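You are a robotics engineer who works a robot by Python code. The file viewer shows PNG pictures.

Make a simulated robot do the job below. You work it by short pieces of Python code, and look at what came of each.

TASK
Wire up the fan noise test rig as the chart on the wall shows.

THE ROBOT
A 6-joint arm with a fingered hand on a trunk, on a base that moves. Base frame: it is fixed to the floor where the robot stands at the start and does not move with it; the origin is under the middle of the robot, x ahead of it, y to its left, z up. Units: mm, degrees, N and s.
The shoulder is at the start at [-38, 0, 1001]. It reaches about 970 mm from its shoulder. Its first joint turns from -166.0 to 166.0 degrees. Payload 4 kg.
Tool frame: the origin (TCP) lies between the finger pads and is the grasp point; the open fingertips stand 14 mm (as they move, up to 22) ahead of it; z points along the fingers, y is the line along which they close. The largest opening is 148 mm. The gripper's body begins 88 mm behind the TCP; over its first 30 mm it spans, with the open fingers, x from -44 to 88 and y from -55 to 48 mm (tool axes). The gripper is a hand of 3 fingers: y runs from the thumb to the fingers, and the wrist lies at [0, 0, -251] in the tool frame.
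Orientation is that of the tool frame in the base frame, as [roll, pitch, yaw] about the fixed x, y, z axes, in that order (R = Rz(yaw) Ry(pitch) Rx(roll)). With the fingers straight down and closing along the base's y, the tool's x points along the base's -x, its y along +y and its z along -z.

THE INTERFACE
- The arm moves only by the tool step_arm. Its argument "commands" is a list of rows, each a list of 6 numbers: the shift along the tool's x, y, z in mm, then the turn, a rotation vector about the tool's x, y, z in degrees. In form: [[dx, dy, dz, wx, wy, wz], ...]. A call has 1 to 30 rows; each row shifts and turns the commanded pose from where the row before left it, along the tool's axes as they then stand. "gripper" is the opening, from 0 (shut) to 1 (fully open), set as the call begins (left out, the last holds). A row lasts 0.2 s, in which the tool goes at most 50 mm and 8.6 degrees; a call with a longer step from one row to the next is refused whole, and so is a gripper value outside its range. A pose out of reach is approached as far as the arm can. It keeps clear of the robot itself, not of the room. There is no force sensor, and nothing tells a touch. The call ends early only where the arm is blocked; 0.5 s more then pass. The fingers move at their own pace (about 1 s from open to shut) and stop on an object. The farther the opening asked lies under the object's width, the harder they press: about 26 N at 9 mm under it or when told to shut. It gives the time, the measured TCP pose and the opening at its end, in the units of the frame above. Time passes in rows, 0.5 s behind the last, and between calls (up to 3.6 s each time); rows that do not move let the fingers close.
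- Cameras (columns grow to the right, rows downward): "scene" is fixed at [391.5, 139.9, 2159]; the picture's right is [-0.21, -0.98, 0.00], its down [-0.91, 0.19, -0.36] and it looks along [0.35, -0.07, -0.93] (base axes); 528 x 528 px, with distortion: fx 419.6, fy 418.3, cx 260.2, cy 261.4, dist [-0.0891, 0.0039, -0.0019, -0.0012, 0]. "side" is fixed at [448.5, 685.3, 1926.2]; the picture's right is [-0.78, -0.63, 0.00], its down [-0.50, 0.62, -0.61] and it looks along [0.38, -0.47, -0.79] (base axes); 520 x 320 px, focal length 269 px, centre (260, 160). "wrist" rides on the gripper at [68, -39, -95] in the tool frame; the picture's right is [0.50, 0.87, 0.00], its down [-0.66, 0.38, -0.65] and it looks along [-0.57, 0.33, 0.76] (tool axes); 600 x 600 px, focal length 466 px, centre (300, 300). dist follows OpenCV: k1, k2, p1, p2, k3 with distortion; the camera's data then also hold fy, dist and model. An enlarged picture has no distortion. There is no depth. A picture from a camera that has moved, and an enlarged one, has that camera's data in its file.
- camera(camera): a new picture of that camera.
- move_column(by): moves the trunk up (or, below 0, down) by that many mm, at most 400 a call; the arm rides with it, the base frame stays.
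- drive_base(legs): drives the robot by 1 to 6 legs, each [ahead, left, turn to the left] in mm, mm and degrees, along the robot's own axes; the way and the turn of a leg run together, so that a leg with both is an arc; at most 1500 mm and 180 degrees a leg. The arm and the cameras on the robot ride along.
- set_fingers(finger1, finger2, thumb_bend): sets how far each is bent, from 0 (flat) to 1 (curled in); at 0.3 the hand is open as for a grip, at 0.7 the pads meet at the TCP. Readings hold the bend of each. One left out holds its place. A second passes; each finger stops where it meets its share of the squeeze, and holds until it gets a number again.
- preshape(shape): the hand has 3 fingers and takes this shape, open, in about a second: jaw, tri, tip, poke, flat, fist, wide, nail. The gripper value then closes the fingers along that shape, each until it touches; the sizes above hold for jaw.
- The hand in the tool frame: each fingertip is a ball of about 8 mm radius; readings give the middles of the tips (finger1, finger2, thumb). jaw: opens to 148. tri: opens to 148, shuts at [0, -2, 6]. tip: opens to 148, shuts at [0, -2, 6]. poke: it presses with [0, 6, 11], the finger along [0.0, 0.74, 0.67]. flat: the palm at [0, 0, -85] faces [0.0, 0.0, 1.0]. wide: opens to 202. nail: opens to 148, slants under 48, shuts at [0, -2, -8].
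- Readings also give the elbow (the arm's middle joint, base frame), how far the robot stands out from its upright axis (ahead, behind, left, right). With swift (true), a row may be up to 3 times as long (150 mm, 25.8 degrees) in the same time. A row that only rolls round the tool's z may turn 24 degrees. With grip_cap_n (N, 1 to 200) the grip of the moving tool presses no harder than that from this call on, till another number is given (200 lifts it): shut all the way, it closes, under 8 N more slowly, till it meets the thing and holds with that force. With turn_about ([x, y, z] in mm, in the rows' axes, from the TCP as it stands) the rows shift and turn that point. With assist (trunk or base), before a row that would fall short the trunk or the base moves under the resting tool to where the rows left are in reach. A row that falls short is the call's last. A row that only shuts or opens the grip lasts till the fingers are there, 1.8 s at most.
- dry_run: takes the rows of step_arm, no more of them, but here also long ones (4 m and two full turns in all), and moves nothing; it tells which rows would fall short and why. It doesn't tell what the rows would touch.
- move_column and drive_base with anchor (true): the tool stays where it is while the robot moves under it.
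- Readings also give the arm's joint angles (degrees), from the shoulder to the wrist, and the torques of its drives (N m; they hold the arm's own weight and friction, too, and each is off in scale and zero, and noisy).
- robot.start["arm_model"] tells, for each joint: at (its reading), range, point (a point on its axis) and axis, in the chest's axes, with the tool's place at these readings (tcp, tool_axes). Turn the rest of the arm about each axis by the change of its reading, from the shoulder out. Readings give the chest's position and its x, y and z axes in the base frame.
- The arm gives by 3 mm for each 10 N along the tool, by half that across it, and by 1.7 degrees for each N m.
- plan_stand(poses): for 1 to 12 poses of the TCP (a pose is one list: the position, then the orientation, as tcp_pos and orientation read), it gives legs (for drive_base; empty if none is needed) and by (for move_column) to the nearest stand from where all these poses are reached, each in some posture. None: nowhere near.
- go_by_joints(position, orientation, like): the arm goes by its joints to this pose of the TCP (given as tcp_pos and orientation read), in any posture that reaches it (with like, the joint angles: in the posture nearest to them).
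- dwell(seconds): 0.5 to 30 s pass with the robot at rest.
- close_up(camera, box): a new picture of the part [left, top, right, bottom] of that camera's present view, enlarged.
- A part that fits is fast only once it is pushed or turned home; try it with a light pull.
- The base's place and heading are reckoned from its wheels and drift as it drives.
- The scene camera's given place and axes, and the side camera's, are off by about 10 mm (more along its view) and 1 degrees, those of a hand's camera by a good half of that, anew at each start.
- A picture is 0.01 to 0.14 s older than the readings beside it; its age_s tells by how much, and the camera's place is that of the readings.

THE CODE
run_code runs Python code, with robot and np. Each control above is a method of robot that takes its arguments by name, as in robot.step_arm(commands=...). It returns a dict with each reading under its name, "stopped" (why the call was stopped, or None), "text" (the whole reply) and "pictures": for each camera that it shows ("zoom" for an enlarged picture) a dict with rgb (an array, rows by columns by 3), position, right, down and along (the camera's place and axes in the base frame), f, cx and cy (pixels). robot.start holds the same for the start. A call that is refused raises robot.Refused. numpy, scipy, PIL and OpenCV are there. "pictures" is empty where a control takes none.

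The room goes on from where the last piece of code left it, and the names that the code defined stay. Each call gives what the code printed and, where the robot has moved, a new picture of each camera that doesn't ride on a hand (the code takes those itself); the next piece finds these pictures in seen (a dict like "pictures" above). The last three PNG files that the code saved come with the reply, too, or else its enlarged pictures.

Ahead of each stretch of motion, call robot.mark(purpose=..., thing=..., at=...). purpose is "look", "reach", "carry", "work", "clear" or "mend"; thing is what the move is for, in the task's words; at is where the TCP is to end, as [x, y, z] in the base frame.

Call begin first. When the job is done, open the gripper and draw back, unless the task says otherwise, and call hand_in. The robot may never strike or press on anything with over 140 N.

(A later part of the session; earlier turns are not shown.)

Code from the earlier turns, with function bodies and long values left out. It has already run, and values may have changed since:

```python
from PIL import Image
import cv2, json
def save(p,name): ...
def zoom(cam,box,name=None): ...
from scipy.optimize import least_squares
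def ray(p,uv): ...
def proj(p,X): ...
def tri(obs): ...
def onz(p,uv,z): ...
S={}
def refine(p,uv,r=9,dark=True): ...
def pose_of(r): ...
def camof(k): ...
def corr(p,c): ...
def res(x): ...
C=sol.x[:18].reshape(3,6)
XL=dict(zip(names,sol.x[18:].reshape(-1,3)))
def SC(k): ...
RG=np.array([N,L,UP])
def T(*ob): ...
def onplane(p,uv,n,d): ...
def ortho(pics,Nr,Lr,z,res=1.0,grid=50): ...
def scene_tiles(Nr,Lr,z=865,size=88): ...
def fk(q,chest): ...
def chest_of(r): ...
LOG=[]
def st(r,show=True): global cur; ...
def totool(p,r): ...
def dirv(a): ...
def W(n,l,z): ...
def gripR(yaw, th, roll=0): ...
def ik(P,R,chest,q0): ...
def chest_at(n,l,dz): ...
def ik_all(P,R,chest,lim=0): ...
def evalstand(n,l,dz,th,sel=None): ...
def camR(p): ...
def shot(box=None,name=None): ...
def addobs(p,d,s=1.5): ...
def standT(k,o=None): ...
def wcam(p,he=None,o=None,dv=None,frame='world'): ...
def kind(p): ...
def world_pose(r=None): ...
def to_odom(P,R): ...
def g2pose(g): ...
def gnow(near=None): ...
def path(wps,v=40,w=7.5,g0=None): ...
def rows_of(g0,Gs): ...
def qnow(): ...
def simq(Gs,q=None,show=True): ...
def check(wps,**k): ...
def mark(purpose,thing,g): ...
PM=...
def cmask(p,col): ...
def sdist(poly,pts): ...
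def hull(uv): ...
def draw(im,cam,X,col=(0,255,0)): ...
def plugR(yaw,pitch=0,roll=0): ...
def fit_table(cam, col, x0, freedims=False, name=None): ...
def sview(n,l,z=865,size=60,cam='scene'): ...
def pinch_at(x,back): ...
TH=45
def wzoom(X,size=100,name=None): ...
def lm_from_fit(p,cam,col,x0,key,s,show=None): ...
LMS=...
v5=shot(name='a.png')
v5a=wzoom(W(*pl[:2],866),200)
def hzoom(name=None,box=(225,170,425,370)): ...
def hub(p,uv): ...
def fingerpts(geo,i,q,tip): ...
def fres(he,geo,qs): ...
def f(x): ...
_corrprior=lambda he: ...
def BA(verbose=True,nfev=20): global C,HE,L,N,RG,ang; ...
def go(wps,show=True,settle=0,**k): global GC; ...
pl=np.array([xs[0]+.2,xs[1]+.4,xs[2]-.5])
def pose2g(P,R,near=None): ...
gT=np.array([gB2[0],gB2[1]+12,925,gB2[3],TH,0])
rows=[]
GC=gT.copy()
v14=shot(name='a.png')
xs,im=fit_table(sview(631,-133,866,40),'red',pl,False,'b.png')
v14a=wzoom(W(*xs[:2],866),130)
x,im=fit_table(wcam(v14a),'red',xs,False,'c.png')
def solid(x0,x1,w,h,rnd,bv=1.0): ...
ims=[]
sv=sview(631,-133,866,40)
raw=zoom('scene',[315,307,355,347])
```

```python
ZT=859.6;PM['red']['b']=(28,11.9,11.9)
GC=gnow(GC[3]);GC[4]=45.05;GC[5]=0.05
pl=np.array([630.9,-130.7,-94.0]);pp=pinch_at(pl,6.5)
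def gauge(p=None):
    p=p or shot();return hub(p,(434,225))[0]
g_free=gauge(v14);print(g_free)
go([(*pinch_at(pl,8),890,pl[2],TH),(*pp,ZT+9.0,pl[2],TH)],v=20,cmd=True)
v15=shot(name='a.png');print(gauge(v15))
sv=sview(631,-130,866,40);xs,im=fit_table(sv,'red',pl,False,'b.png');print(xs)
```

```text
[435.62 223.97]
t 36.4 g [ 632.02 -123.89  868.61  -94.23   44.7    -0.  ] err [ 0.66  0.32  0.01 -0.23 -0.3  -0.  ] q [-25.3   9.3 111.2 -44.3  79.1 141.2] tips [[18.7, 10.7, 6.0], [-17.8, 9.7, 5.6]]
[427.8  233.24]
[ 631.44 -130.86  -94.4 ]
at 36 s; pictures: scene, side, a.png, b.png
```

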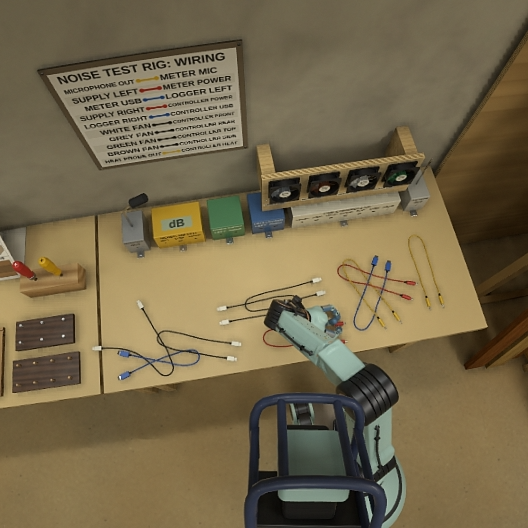

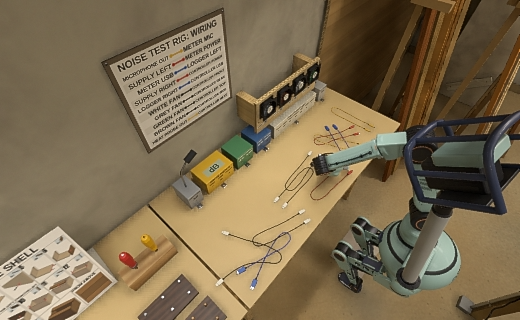

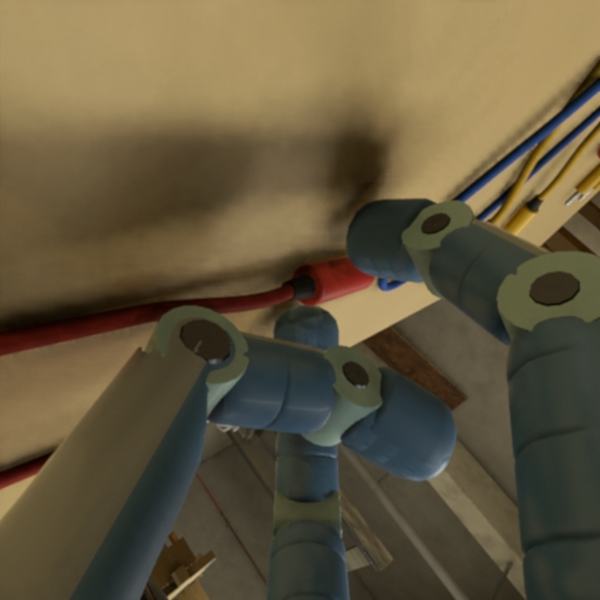

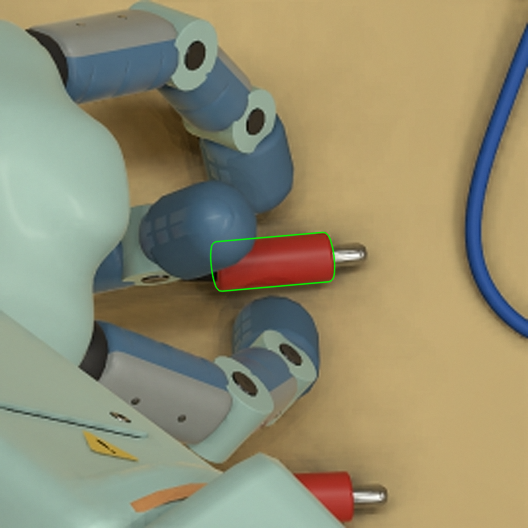

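```python
t0_=np.array(cur['fingertips'])[:2]
for i in range(3):
    go([(GC[0]-(.3 if i==0 else 0),GC[1],GC[2]-1.2,GC[3],TH)],cmd=True)
    if np.abs(np.array(cur['fingertips'])[:2]-t0_).max()>0: break
print(GC[2]-ZT)
v16=shot([300,170,500,370],'a.png')
Image.fromarray(cv2.resize(v15['rgb'][170:370,300:500],(600,600),interpolation=cv2.INTER_CUBIC)).save('b.png')
```

```text
t 36.8 g [ 631.6  -123.32  867.61  -94.13   44.7     0.  ] err [ 0.55  0.9   0.21 -0.13 -0.3   0.  ] q [-25.4   9.2 111.5 -44.3  78.9 141.3] tips [[18.7, 10.7, 6.0], [-17.8, 9.7, 5.6]]
t 37.5 g [ 631.48 -123.02  867.21  -94.13   44.7     0.  ] err [ 0.43  1.19  1.01 -0.13 -0.3   0.  ] q [-25.4   9.3 111.5 -44.3  78.9 141.4] tips [[18.7, 10.7, 6.0], [-18.8, 11.3, 6.8]]
6.599999999999909
at 38 s; pictures: scene, side, a.png, b.png
```

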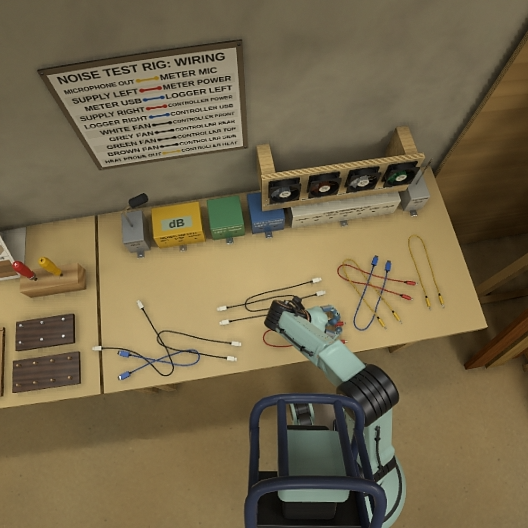

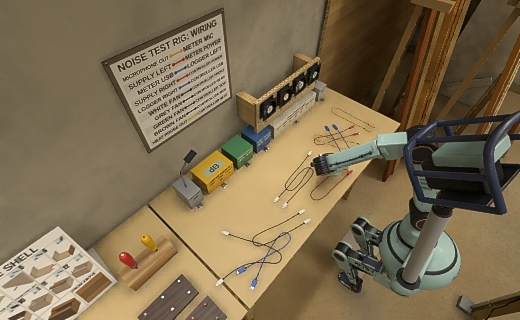

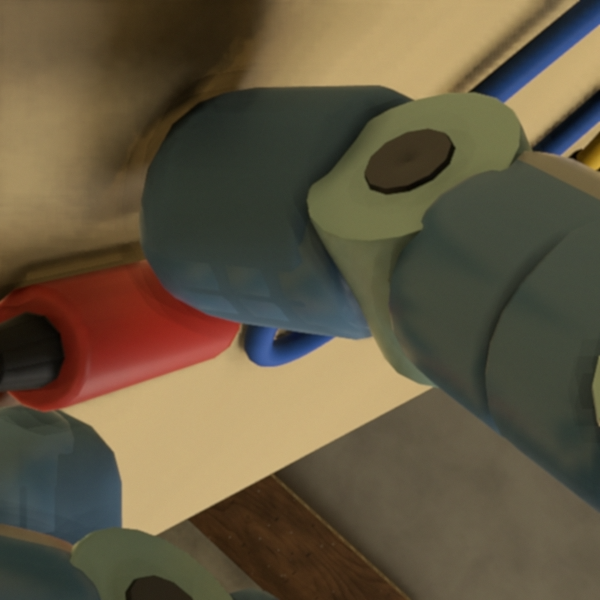

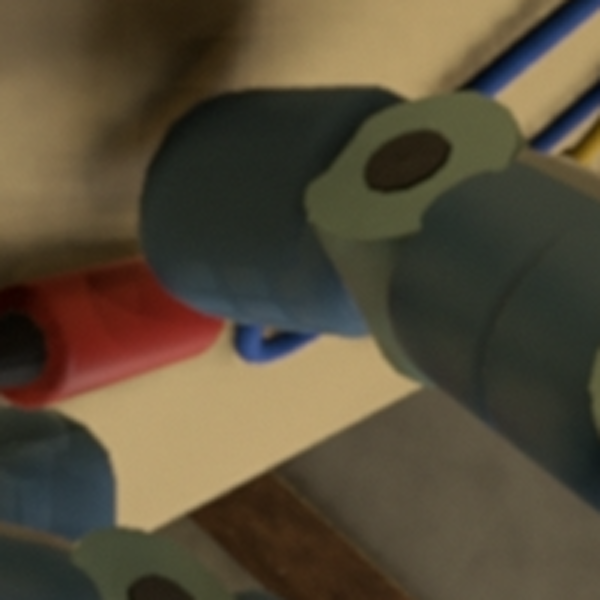

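```python
go([(GC[0],GC[1]-.7,ZT+9.6,GC[3],TH)],cmd=True,grip_cap_n=14)
r=st(robot.set_fingers(finger1=0.7,finger2=0.7));print(gnow(),cur['joint torques'])
v17=hzoom('a.png');g=gnow();save(sview(g[0],g[1]-10,g[2],40),'b.png')
```

```text
t 38.2 g [ 630.38 -124.59  870.19  -94.03   44.6     0.2 ] err [-0.67  0.33  0.99 -0.03 -0.4   0.2 ] q [-25.3   8.9 111.4 -44.2  79.1 141.1] tips [[17.4, 9.5, 6.2], [-18.3, 10.0, 6.3]]
t 39.5 stop None tcp [628.9, -151.2, 870.7] [135.1, -0.1, -7.2] w 38.3 bend [0.65, 0.66, 1.0] 
  tips [[11.4, 6.7, 9.1], [-11.1, 7.0, 9.0], [0.0, 28.6, -38.4]] 
  q [-25.5, 8.9, 0.0, 111.2, -44.2, 79.5, 141.1]
[ 630.46 -124.58  871.74  -94.13   44.9     0.1 ] [0.09, -12.05, 0.61, -4.79, 0.13, -0.38, 0.16]
at 40 s; pictures: scene, side, a.png, b.png
```

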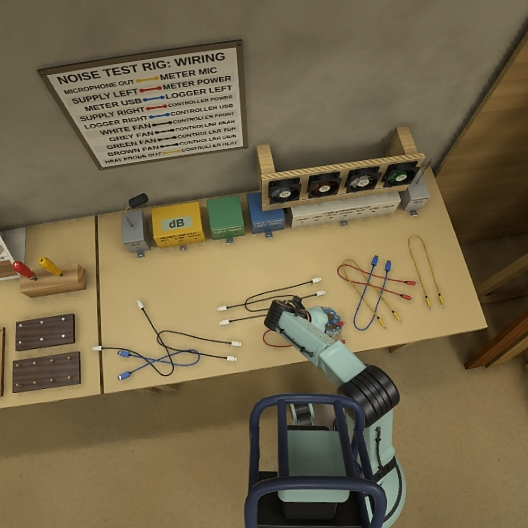

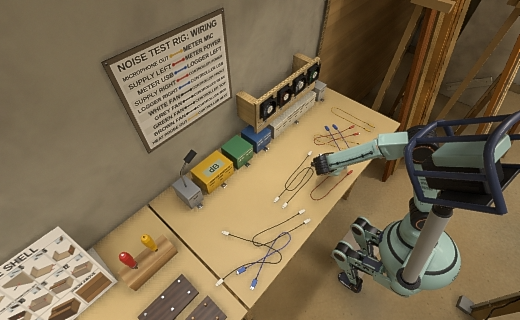

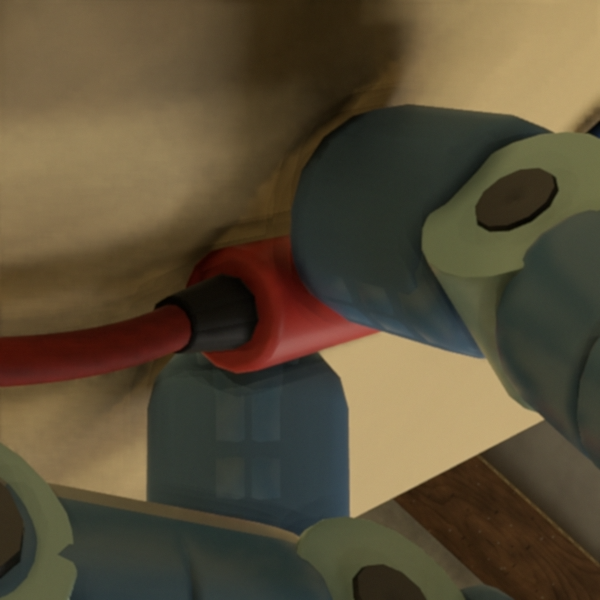

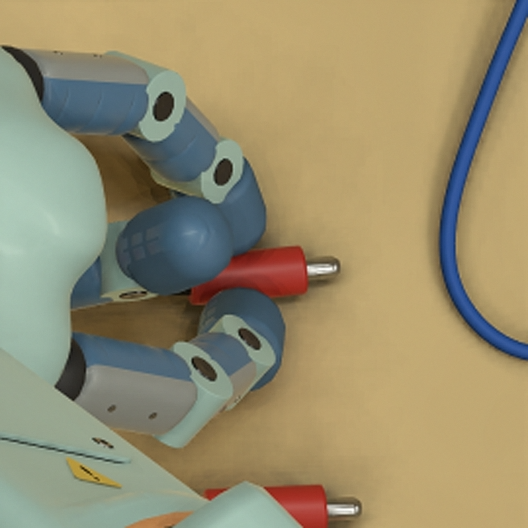

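```python
mark('carry','red cable plug',(950,278,903,0,TH))
go([(GC[0],GC[1],ZT+30,GC[3],TH)],v=5,cmd=True)
v18=hzoom('a.png');g=gnow();save(sview(g[0],g[1]-10,g[2],40),'b.png');print(cur['bend'])
```

```text
t 41.0 g [ 630.6  -125.37  889.83  -94.13   44.8     0.3 ] err [-0.45 -0.46  0.23 -0.13 -0.2   0.3 ] q [-25.7   7.3 110.2 -43.8  81.5 139.3] tips [[11.0, 3.8, 10.0], [-11.6, 3.1, 9.0]]
[0.66, 0.66, 1.0]
at 41 s; pictures: scene, side, a.png, b.png
```

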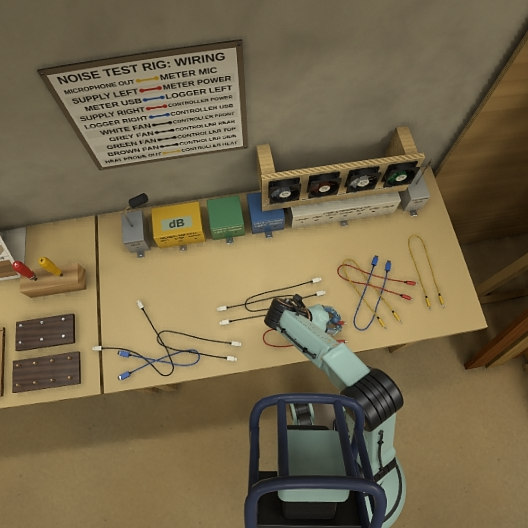

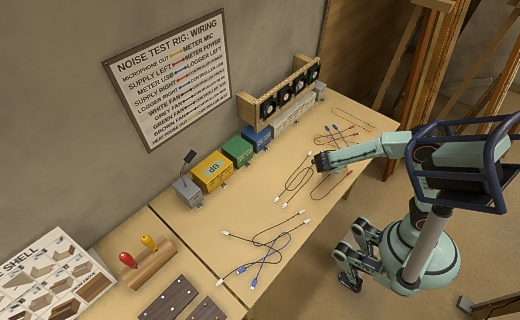

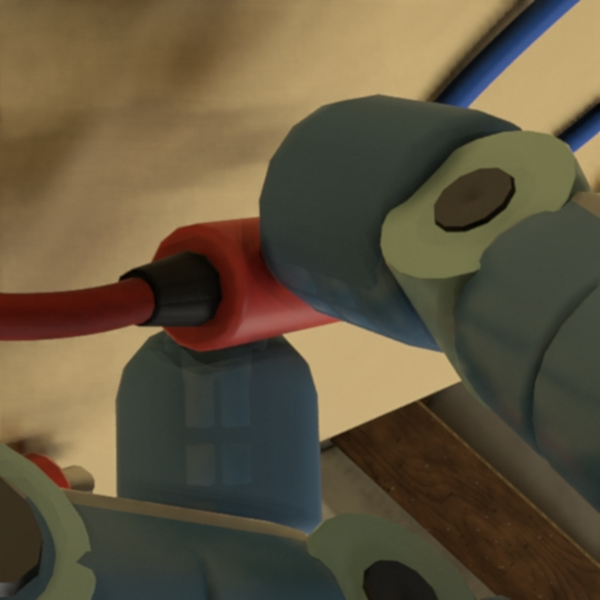

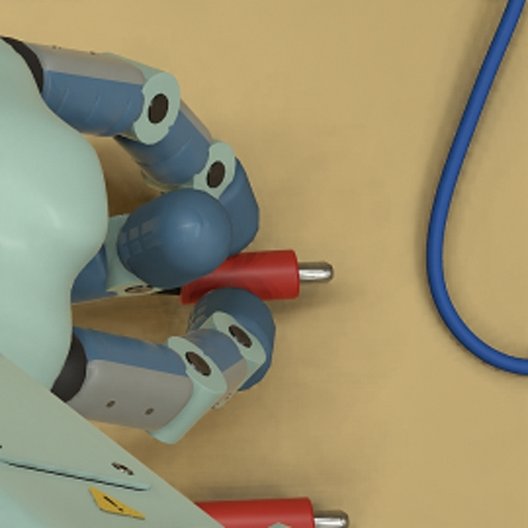

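```python
wp=[(660,-80,960,-80,TH),(790,150,990,-30,TH),(885,278,945,0,TH)]
check(wp,g0=GC)
go(wp,cmd=True,settle=1)
v19=shot(name='a.png');v19h=hzoom('b.png');save(sview(930,278,920,70),'c.png')
```

```text
n 15 end q [-44.  30.  67. -52.  48.  67.] min [-48.   3.  67. -58.  48.  67.] max [-27.  30. 109. -45.  86. 137.] step [4. 4. 4. 2. 6. 7.] err 0.0
every row is in reach
fingertips at the last pose, as now bent (base frame): [[905.0, 239.0, 942.0], [902.0, 216.0, 942.0], [886.0, 229.0, 994.0]]
t 44.3 g [886.14 278.96 947.08  -0.03  45.1    0.1 ] err [ 1.14  0.96  2.08 -0.03  0.1   0.1 ] q [-44.   30.   65.8 -52.1  48.4  67.1] tips [[11.7, 2.8, 9.7], [-10.7, 2.7, 9.1]]
at 44 s; pictures: scene, side, a.png, b.png, c.png
```

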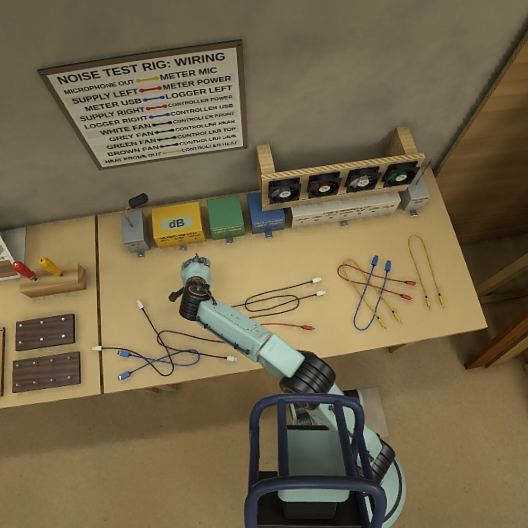

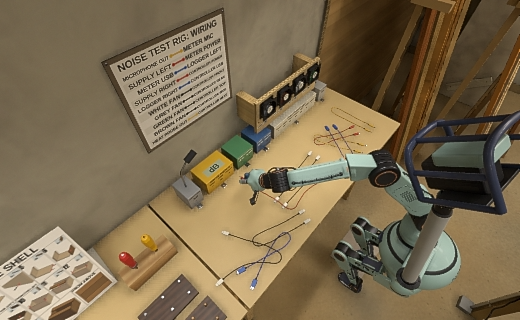

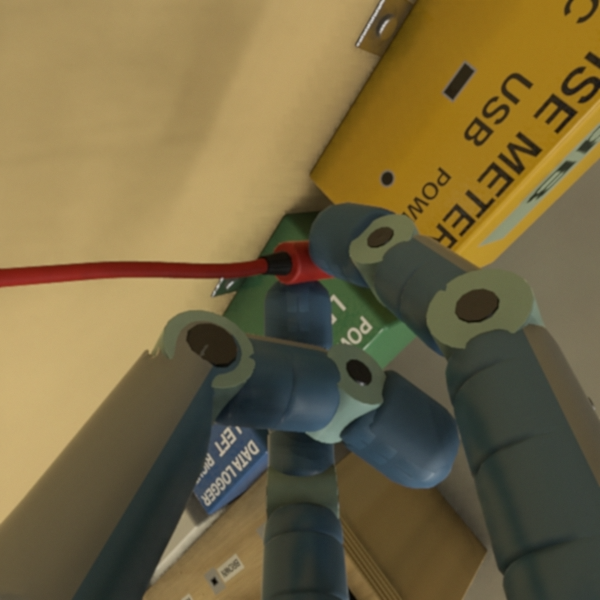

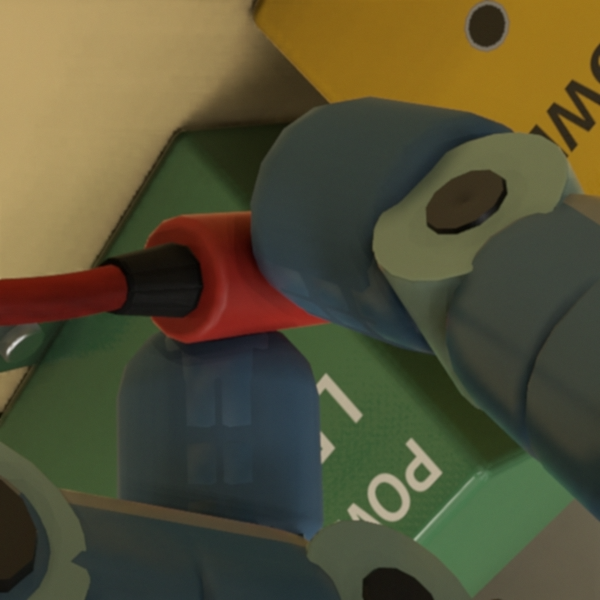

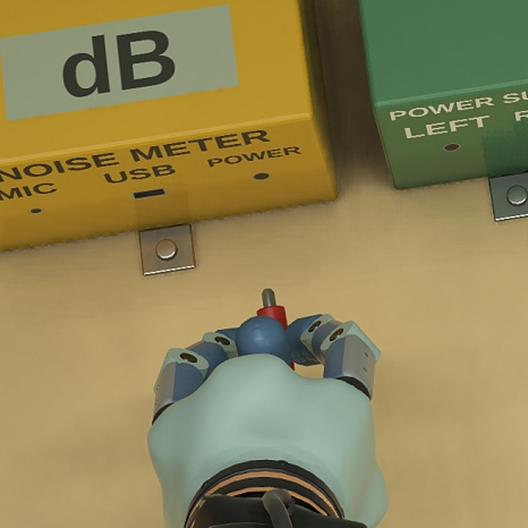

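```python
def sockdet(p,cam,key,show=None):
    uv=proj(cam,XL[key]);sc=cam['f']/((XL[key]-cam['position'])@cam['along'])
    g=cv2.GaussianBlur(p['rgb'].max(2).astype(np.float32),(0,0),max(.6,.12*sc));r=int(11*sc);u,v=int(uv[0]),int(uv[1])
    u0,v0=max(u-r,0),max(v-r,0);wdw=g[v0:v+r,u0:u+r];yy,xx=np.mgrid[v0:v0+wdw.shape[0],u0:u0+wdw.shape[1]]
    near=(xx-uv[0])**2+(yy-uv[1])**2<(3.5*sc)**2;lo=np.percentile(wdw[near],3);hi=np.median(wdw);thr=(lo+hi)/2
    n,lab,stt,cen=cv2.connectedComponentsWithStats((wdw<thr).astype(np.uint8))
    c=[(np.linalg.norm(cen[i]+[u0+.5,v0+.5]-uv),i) for i in range(1,n) if stt[i,4]>2.5*sc*sc];d,i=min(c)
    m=cv2.dilate((lab==i).astype(np.uint8),np.ones((3,3)))>0;wt=np.clip((hi-wdw)/(hi-lo)*1.6-.3,0,1)*m
    out=np.array([(wt*xx).sum(),(wt*yy).sum()])/wt.sum()+.5
    return out,(out-uv)/sc,wt.sum()/sc/sc
for k in ('met_pow','met_usb','f_brown'):
    p=wzoom(XL[k],100);uv,e,a=sockdet(p,wcam(p),k);print(k,uv,e,a);addobs(p,{k:uv},1.5)
    im=p['rgb'].copy();cv2.drawMarker(im,tuple(uv.astype(int).tolist()),(0,255,0));S['tmp'+k]=im
Image.fromarray(np.hstack([S['tmp'+k] for k in ('met_pow','met_usb','f_brown')])).save('a.png')
sd=sview(940,278,925,50,'side');save(sd,'b.png')
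nm=BA()
for k in ['r1b','sup_l','met_pow','c_pow','f_brown']: print(k,RG@XL[k])
```

```text
met_pow [325.85 291.75] [ 1.8 -1.1] 32.16534204269866
met_usb [330.2  285.13] [ 2.08 -1.3 ] 82.05088142664206
f_brown [314.8  488.69] [ 1.71 -2.82] 34.92841213311064
rms 0.6100580065051452 ang 3.1588166391456407
HE [ 1.37 -2.32 -2.48  0.49  0.18  0.63] +- [0.51 0.38 0.68 0.05 0.07 0.1 ]
stands {0: array([0., 0., 0.]), 1: array([-5.35,  2.  , -0.09])}
big [('pA', 0.0, [-2.3, -2.8])]
dv max [0.98 0.67 0.55 0.06 0.06 0.07]
r1b [ 574.46 -122.24  865.76]
sup_l [984.4  193.8  899.66]
met_pow [984.42 278.68 899.69]
c_pow [984.38 -80.47 899.67]
f_brown [1019.32 -134.29  990.89]
at 44 s; pictures: a.png, b.png
```

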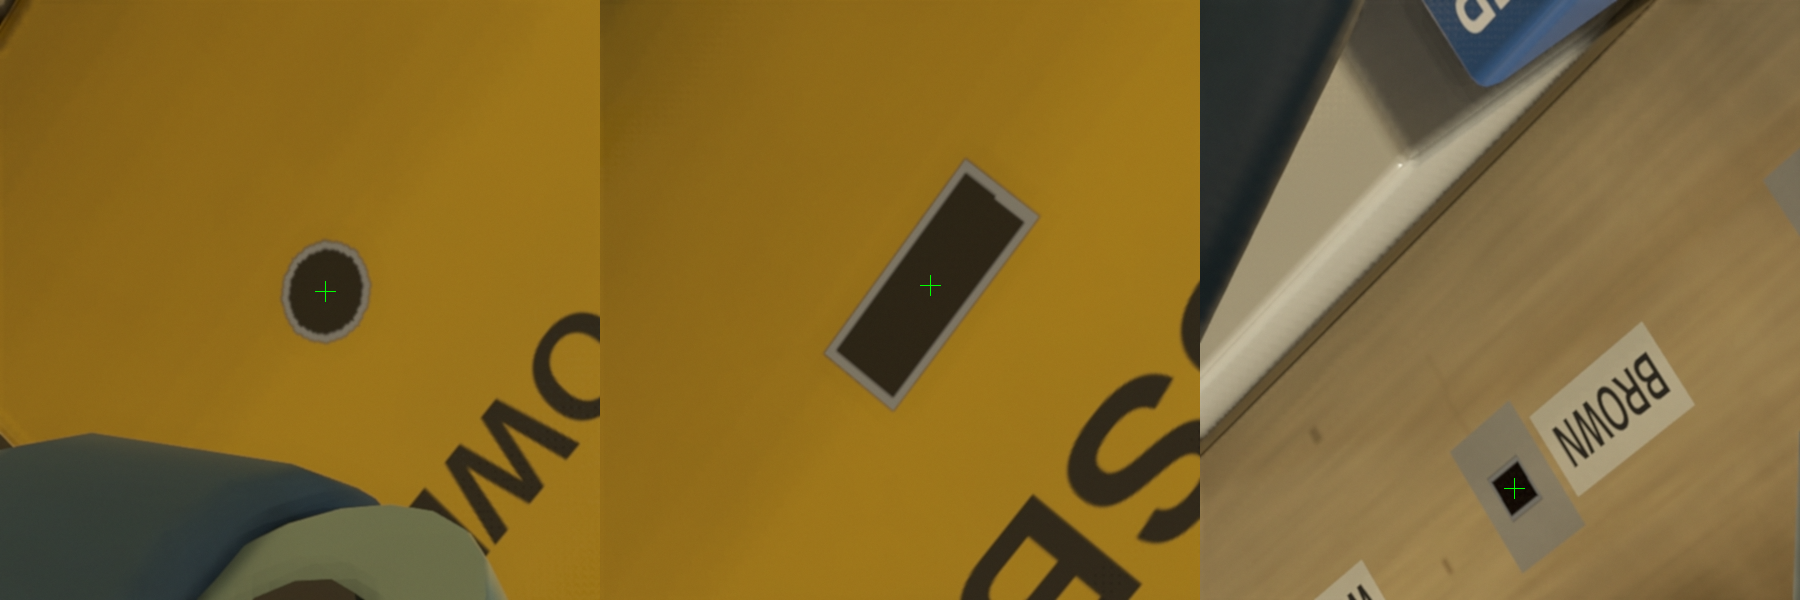

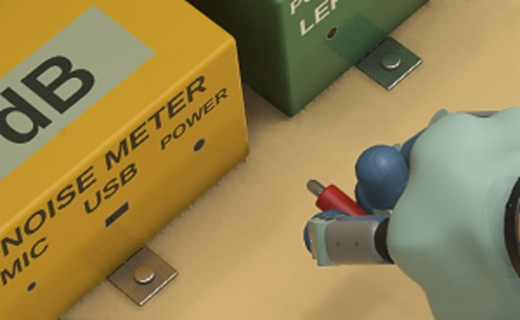

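```python
from scipy.ndimage import map_coordinates
PM['red'].update(t=(9.5,5.5,5.5),tb=2.2);PM['yellow'].update(t=(14,3.5,3.5),tb=1.5);PM['blue'].update(tb=.5);PM['white'].update(tb=.5)
def parts(col):
    m=PM[col];b=m['b'];t=m['t'];a=np.linspace(0,2*np.pi,16,endpoint=False);cs=np.c_[np.cos(a),np.sin(a)]
    rel=np.vstack([np.c_[np.full(16,-b[0]),cs*3.5],np.c_[np.full(16,-b[0]-8),cs*2.5]])
    return [solid(-b[0],0,b[1],b[2],m['rnd'])-[t[0],0,0],solid(-t[0]-4,0,t[1],t[2],m['rnd'],m['tb']),rel-[t[0],0,0]]   # origin: end of the tip
def pworld(x,Ps): R=plugR(*x[3:6]);return [W(*x[:3])+P@R.T for P in Ps]
def fingermask(p):
    hsv=cv2.cvtColor(cv2.GaussianBlur(p['rgb'],(0,0),1),cv2.COLOR_RGB2HSV).astype(int);H,Sx,V=hsv[...,0],hsv[...,1],hsv[...,2]
    return ((H>55)&(H<112)&(Sx>25)&(Sx<150))
def edges(cam,col,Xs,rng,cache):
    if 'lab' not in cache:
        sc=cam['f']/((Xs[0].mean(0)-cam['position'])@cam['along']);cache['sc']=sc
        cache['lab']=cv2.GaussianBlur(cv2.cvtColor(cam['rgb'],cv2.COLOR_RGB2LAB).astype(np.float32)*np.float32([.6,1.5,1.5]),(0,0),1.0);cache['cm']=cmask(cam,col);cache['fm']=fingermask(cam);cache['V']=cam['rgb'].max(2)
    sc=cache['sc'];Hs=[hull(proj(cam,X)) for X in Xs];out=[];hh,ww=cam['rgb'].shape[:2]
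    for i,H in enumerate(Hs):
        Hc=np.vstack([H,H[:1]]);d=np.r_[0,np.cumsum(np.linalg.norm(np.diff(Hc,axis=0),axis=1))];s=np.arange(0,d[-1],.6*sc)
        ip=lambda s:np.c_[np.interp(s%d[-1],d,Hc[:,0]),np.interp(s%d[-1],d,Hc[:,1])]
        P=ip(s);T=ip(s+.3*sc)-ip(s-.3*sc);Nn=np.c_[T[:,1],-T[:,0]];Nn/=np.linalg.norm(Nn,axis=1)[:,None];Nn*=np.sign(((P-H.mean(0))*Nn).sum(1))[:,None]
        ok=(P.min(1)>8)&(P[:,0]<ww-8)&(P[:,1]<hh-8)
        for j,H2 in enumerate(Hs):
            if j!=i: ok&=sdist(H2,P)>.5*sc
        P,Nn=P[ok],Nn[ok]
        if not len(P): out.append(np.zeros((0,2)));continue
        o=np.linspace(-rng*sc,rng*sc,41);Q=P[:,None]+Nn[:,None]*o[None,:,None]-.5;dl=max(1,.15*sc)
        smp=lambda Q:np.stack([map_coordinates(cache['lab'][...,c],[Q[...,1],Q[...,0]],order=1,mode='nearest') for c in range(3)],-1)
        G=np.linalg.norm(smp(Q+Nn[:,None]*dl)-smp(Q-Nn[:,None]*dl),axis=-1)
        I=np.clip((Q-Nn[:,None]*.6*sc).round().astype(int),0,[ww-1,hh-1]);Ou=np.clip((Q+Nn[:,None]*.6*sc).round().astype(int),0,[ww-1,hh-1])
        g=lambda M,I:M[I[...,1],I[...,0]]>0
        if i==0 or (i==1 and col=='white'): val=g(cache['cm'],I)&(~g(cache['cm'],Ou)|(col=='white'))
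        elif i==1: val=~g(cache['fm'],I)
        else: val=g(cache['V']<70,I)&~g(cache['fm'],I)&~g(cache['V']<45,Ou)
        sco=G*val*np.exp(-.5*(o/(rng*sc))**2);k=sco.argmax(1);good=(sco.max(1)>5)&(k>0)&(k<40)
        out.append((P+Nn*o[k][:,None])[good])
    return out
def fitplug(cams,col,x0,sig0=(5,5,5,6,6,2),free=None,rngs=(2.5,1.5,.9,.6),name='a.png',nuis=None):
    # cams: list of cameras; nuis: per camera sigma (mm) of an unknown shift of that camera
    Ps=parts(col);x0=np.array(x0,float);nuis=nuis or [0]*len(cams);x=np.r_[x0,np.zeros(3*len(cams))];caches=[{} for c in cams]
    def camk(k,x): q=dict(cams[k]);q['position']=cams[k]['position']+x[6+3*k:9+3*k]*nuis[k];return q
    for rng in rngs:
        E=[edges(camk(k,x),col,pworld(x,Ps),rng,caches[k]) for k in range(len(cams))]
        def f(x):
            Xs=pworld(x,Ps);r=[]
            for k in range(len(cams)):
                c=camk(k,x);sg=.12 if 'P' in c else (.25 if c['position'][2]>2100 else .35)
                for X,e in zip(Xs,E[k]):
                    if len(e):
                        z=sdist(hull(proj(c,X)),e)/caches[k]['sc']/max(sg,rng/4);r.append(np.sign(z)*np.sqrt(np.log1p(z*z))*.6)
            return np.concatenate(r+[(x[:6]-x0)/sig0,x[6:]])
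        s=least_squares(lambda d:f(x+d-100),np.full(len(x),100.),diff_step=2e-4,max_nfev=15);x=x+s.x-100
    sd_=np.sqrt(np.diag(np.linalg.inv(s.jac.T@s.jac)))[:6];ims=[]
    for k in range(len(cams)):
        c=camk(k,x);Xs=pworld(x,Ps);ctr=proj(c,W(*x[:3])-plugR(*x[3:6])[:,0]*(22 if 'P' in c else 4));hw=(30 if 'P' in c else 24)*caches[k]['sc'];zf=300/hw
        M=np.array([[zf,0,300-zf*ctr[0]+zf*.5-.5],[0,zf,300-zf*ctr[1]+zf*.5-.5]]);im=cv2.warpAffine(c['rgb'],M,(600,600),flags=cv2.INTER_CUBIC)
        q=dict(c);q['f']=c['f']*zf;q['cx']=300+(c['cx']-ctr[0])*zf;q['cy']=300+(c['cy']-ctr[1])*zf
        for X in Xs: draw(im,q,X)
        for e in E[k]:
            for pt in e: cv2.circle(im,tuple((300+(pt-ctr)*zf).round().astype(int).tolist()),2,(255,0,255),-1)
        ims.append(im)
    if name: Image.fromarray(np.hstack(ims)).save(name)
    return x[:6],sd_,x[6:].reshape(-1,3)*np.array(nuis)[:,None]
def tie(cam,key):
    uv,e,a=sockdet(cam,cam,key);q=dict(cam);d=uv-proj(cam,XL[key]);q['cx']=cam['cx']+d[0];q['cy']=cam['cy']+d[1];return q,e,a
sc_=sview(935,278,925,56);sc_,e,a=tie(sc_,'met_pow');print(e,a);sd,e,a=tie(sd,'met_pow');print(e,a)
X,e=tri([(sview(930,278,920,70),(268,290)),(sd,(310,183))]);print(RG@X,e)
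x,sdv,nu=fitplug([sc_,sd,wcam(v19h)],'red',(*(RG@X),0,0,0),nuis=[0,0,1.]);print(x,sdv,nu)
```

```text
[0.23 0.15] 15.015222728618923
[0.48 0.06] 15.833681076698651
[913.15 277.3  939.11] [np.float64(0.07178711348355615), np.float64(0.07178711348341116)]
[913.71 277.67 939.81   0.98   6.1   -0.09] [0.14 0.09 0.21 0.36 0.43 1.92] [[ 0.    0.    0.  ]
 [ 0.    0.    0.  ]
 [-0.66 -0.9   0.39]]
at 44 s; pictures: a.png
```

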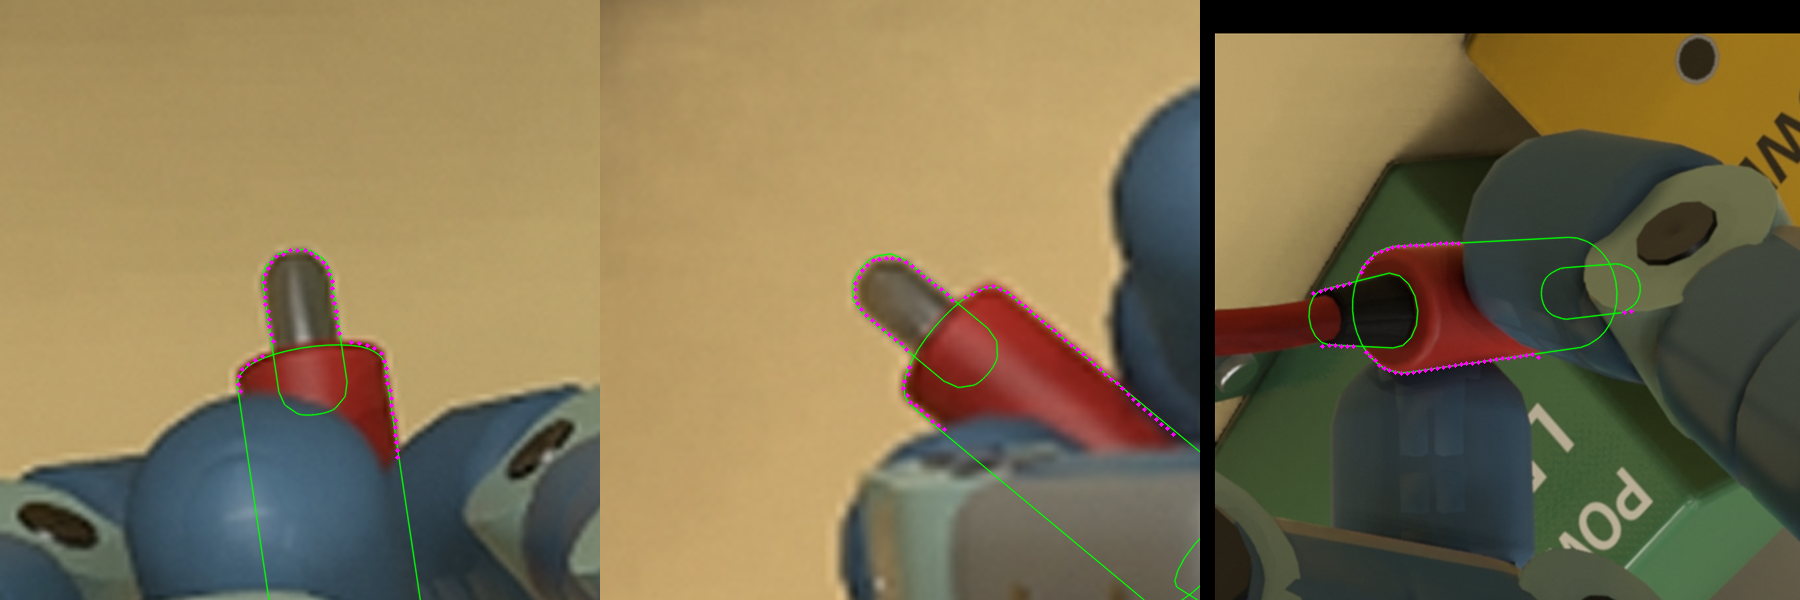

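```python
def g_for(x,xt,gc=None,rot=True):
    gc=GC if gc is None else gc
    P,R=g2pose(gc);Rd=plugR(*xt[3:6])@plugR(*x[3:6]).T if rot else np.eye(3)
    return pose2g(W(*xt[:3])+Rd@(P-W(*x[:3])),Rd@R,gc[3])
def sock(k): return RG@XL[k]
def measure(col,key,xg,name='a.png',use=(1,1,1),sig0=(3,3,3,4,4,2),rngs=(2.0,1.2,.8,.6),ties=None):
    s_=sock(key);c=(np.array(xg[:3])+s_)/2-[8,0,0];cams=[];nu=[];d=np.linalg.norm(np.array(xg[:3])-s_)
    for cam,sz,u in (('scene',40+d*.3,use[0]),('side',36+d*.25,use[1])):
        if not u: continue
        q=sview(*c,int(sz),cam);tk=(key,cam)
        if ties is None:
            q2,e,a=tie(q,key);TIE[tk]=e;print(cam,'tie',e,round(a,1));q=q2
        else:
            sc=q['f']/((XL[key]-q['position'])@q['along']);q['cx']+=TIE[tk][0]*sc;q['cy']+=TIE[tk][1]*sc
        cams.append(q);nu.append(0)
    if use[2]:
        p=hzoom();cams.append(wcam(p));nu.append(1.)
    x,sdv,nn=fitplug(cams,col,xg,sig0=sig0,rngs=rngs,name=name,nuis=nu)
    print('plug-socket',x[:3]-s_,'ypr',x[3:],'sd',sdv,'wrist shift',nn[-1]);return x
TIE={}
KEY='met_pow';s_=sock(KEY)
xt=np.r_[s_-[7,0,0],0,0,x[5]];g1=g_for(x,xt-[22,0,-4,0,0,0]);g2=g_for(x,xt);print(g1,g2)
go([g1,g2],cmd=True,v=20,settle=1)
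x=measure('red',KEY,xt)
```

```text
[927.44 279.5  911.9   -0.98  38.9   -0.1 ] [949.44 279.5  907.9   -0.98  38.9   -0.1 ]
t 46.0 g [950.08 278.55 910.27  -1.03  39.1   -0.  ] err [ 0.65 -0.95  2.38 -0.06  0.2   0.1 ] q [-38.9  46.   37.4 -36.7  57.5  48.8] tips [[11.7, 2.8, 9.7], [-10.7, 2.7, 9.1]]
scene tie [0.33 0.25] 15.1
side tie [ 0.42 -0.09] 15.6
plug-socket [-7.38 -0.04  0.34] ypr [ 1.22  0.55 -0.33] sd [0.18 0.13 0.29 0.71 0.64 1.94] wrist shift [-0.67  0.12  0.08]
at 46 s; pictures: scene, side, a.png
```

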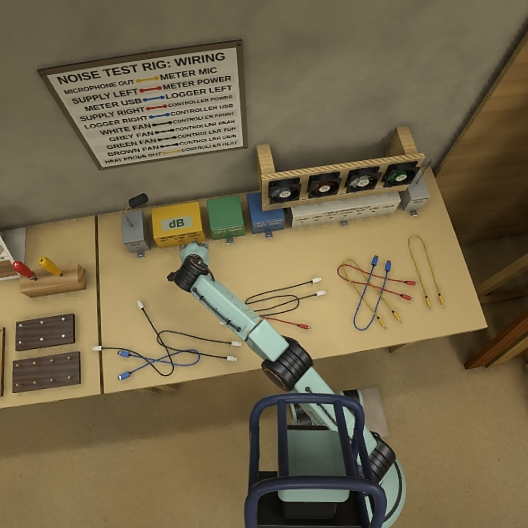

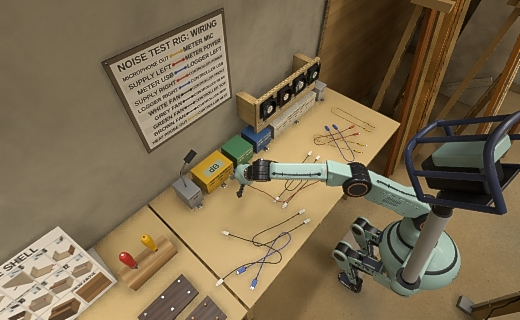

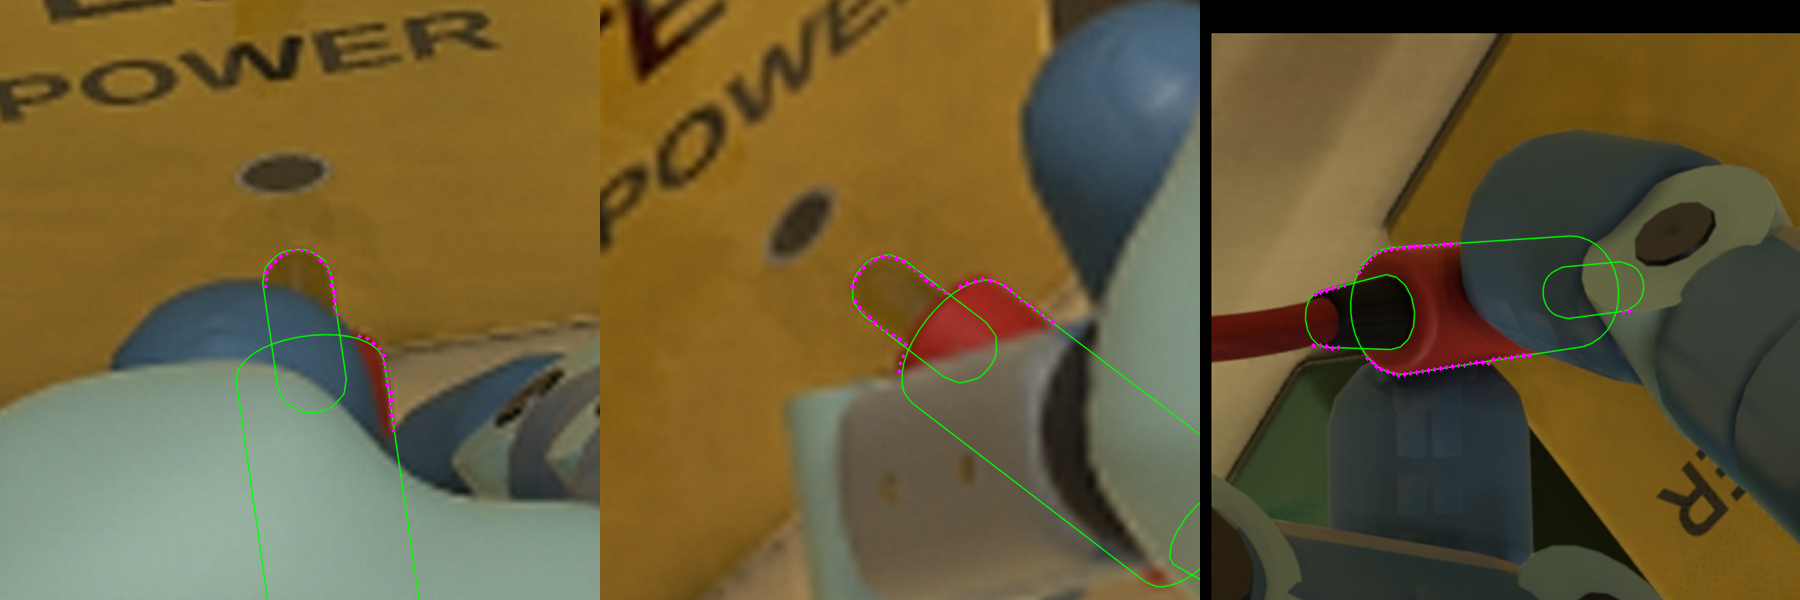

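```python
xt=np.r_[s_+[10.5,0,0],x[3:]];g3=g_for(x,xt,rot=False)
mark('work','red cable plug into METER POWER',g3)
go([g_for(x,np.r_[s_+[-2,0,0],x[3:]],rot=False),g3],cmd=True,v=5,settle=1);print(cur['joint torques'],LOG[-2]['joint torques'])
x2=measure('red',KEY,np.r_[s_+[8.5,0,0],x[3:]],ties=True,use=(0,0,1))
save(sview(*s_,30),'b.png');save(sview(*s_,30,'side'),'c.png')
```

```text
t 48.0 g [968.71 278.55 909.67  -1.03  39.1   -0.  ] err [ 1.39 -1.    2.12 -0.06  0.2   0.1 ] q [-38.   52.9  23.7 -33.8  62.6  43.4] tips [[6.9, 3.2, 8.2], [-9.0, 3.1, 8.3]]
[-2.03, -26.25, 0.42, -7.52, -0.45, -0.54, 0.09] [-2.12, -25.13, 0.4, -7.47, -0.5, -0.58, 0.15]
plug-socket [ 7.84  0.1  -1.38] ypr [ 1.28  0.73 -0.33] sd [2.48 1.57 1.49 3.99 3.99 2.  ] wrist shift [0.11 0.07 0.11]
at 48 s; pictures: scene, side, a.png, b.png, c.png
```

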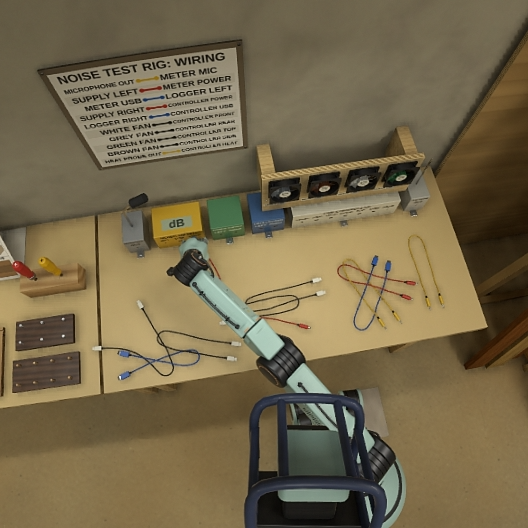

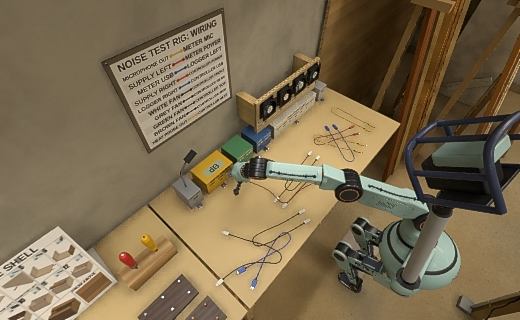

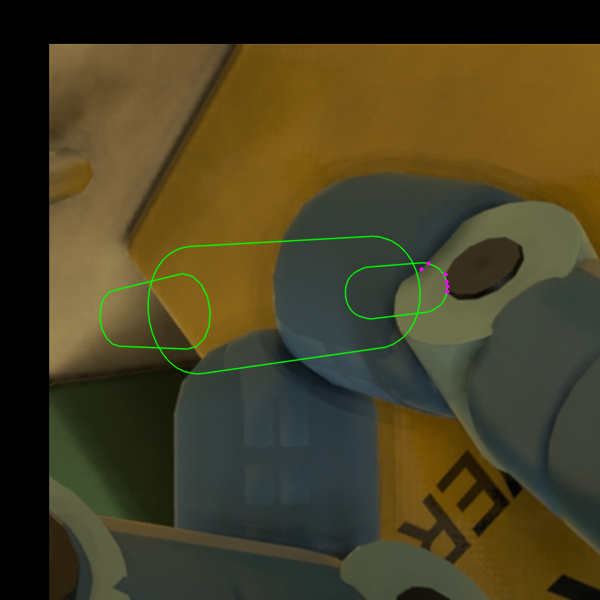

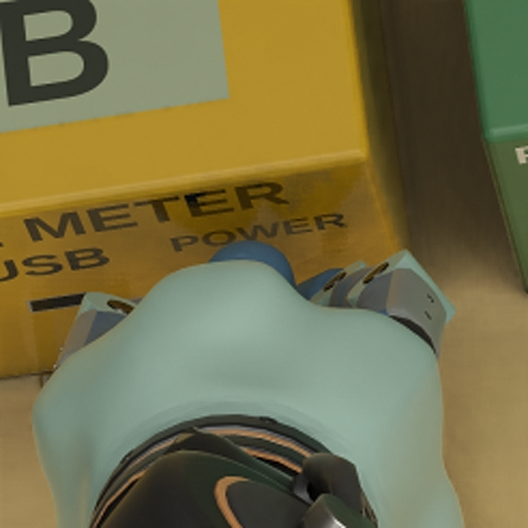

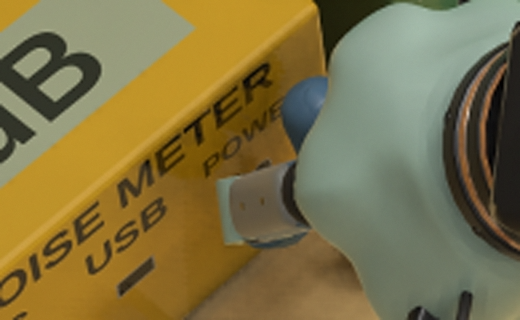

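```python
shot(name='a.png');save(sview(880,230,866,110),'b.png');save(sview(880,230,866,100,'side'),'c.png')
```

```text
at 48 s; pictures: a.png, b.png, c.png
```

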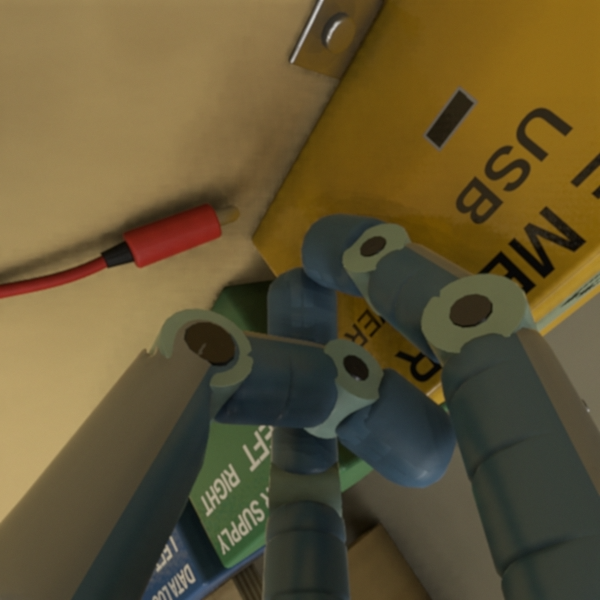

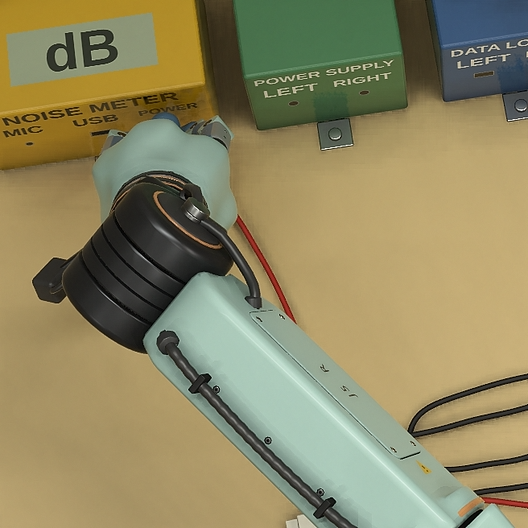

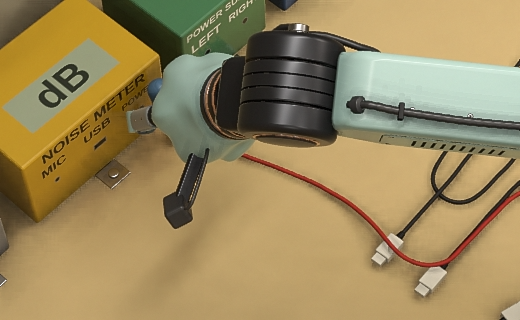

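```python
mark('mend','red cable plug',(890,270,965,10,TH))
go([(935,279,915,0,40),(890,270,965,10,TH)],cmd=True)
r=st(robot.preshape(shape='nail'))
r=st(robot.step_arm(commands=[[0]*6],gripper=0.15))
v20=shot(name='a.png');save(sview(890,270,975,50,'side'),'b.png');save(sview(900,270,965,50),'c.png')
```

```text
t 49.1 g [889.34 270.21 967.71   9.87  45.3   -0.1 ] err [-0.66  0.21  2.71 -0.13  0.3  -0.1 ] q [-40.8  25.3  69.9 -44.9  40.2  52.9] tips [[6.9, 3.2, 8.2], [-9.0, 3.1, 8.3]]
t 50.0 stop None tcp [897.7, 218.7, 966.5] [134.8, 0.1, 96.8] w 137.2 bend [0.31, 0.31, 0.34] 
  tips [[69.2, 40.1, 7.0], [-69.0, 39.6, 7.5], [0.3, -75.6, 7.6]] 
  q [-40.8, 25.3, 0.0, 69.8, -44.6, 40.4, 52.7]
t 52.9 stop None tcp [897.8, 218.7, 966.6] [134.8, 0.1, 96.8] w 22.6 bend [0.7, 0.7, 0.57] 
  tips [[15.9, 9.0, -7.6], [-15.9, 8.8, -8.8], [0.3, -20.3, -8.9]] 
  q [-40.8, 25.3, 0.0, 69.8, -44.6, 40.4, 52.7]
at 53 s; pictures: scene, side, a.png, b.png, c.png
```

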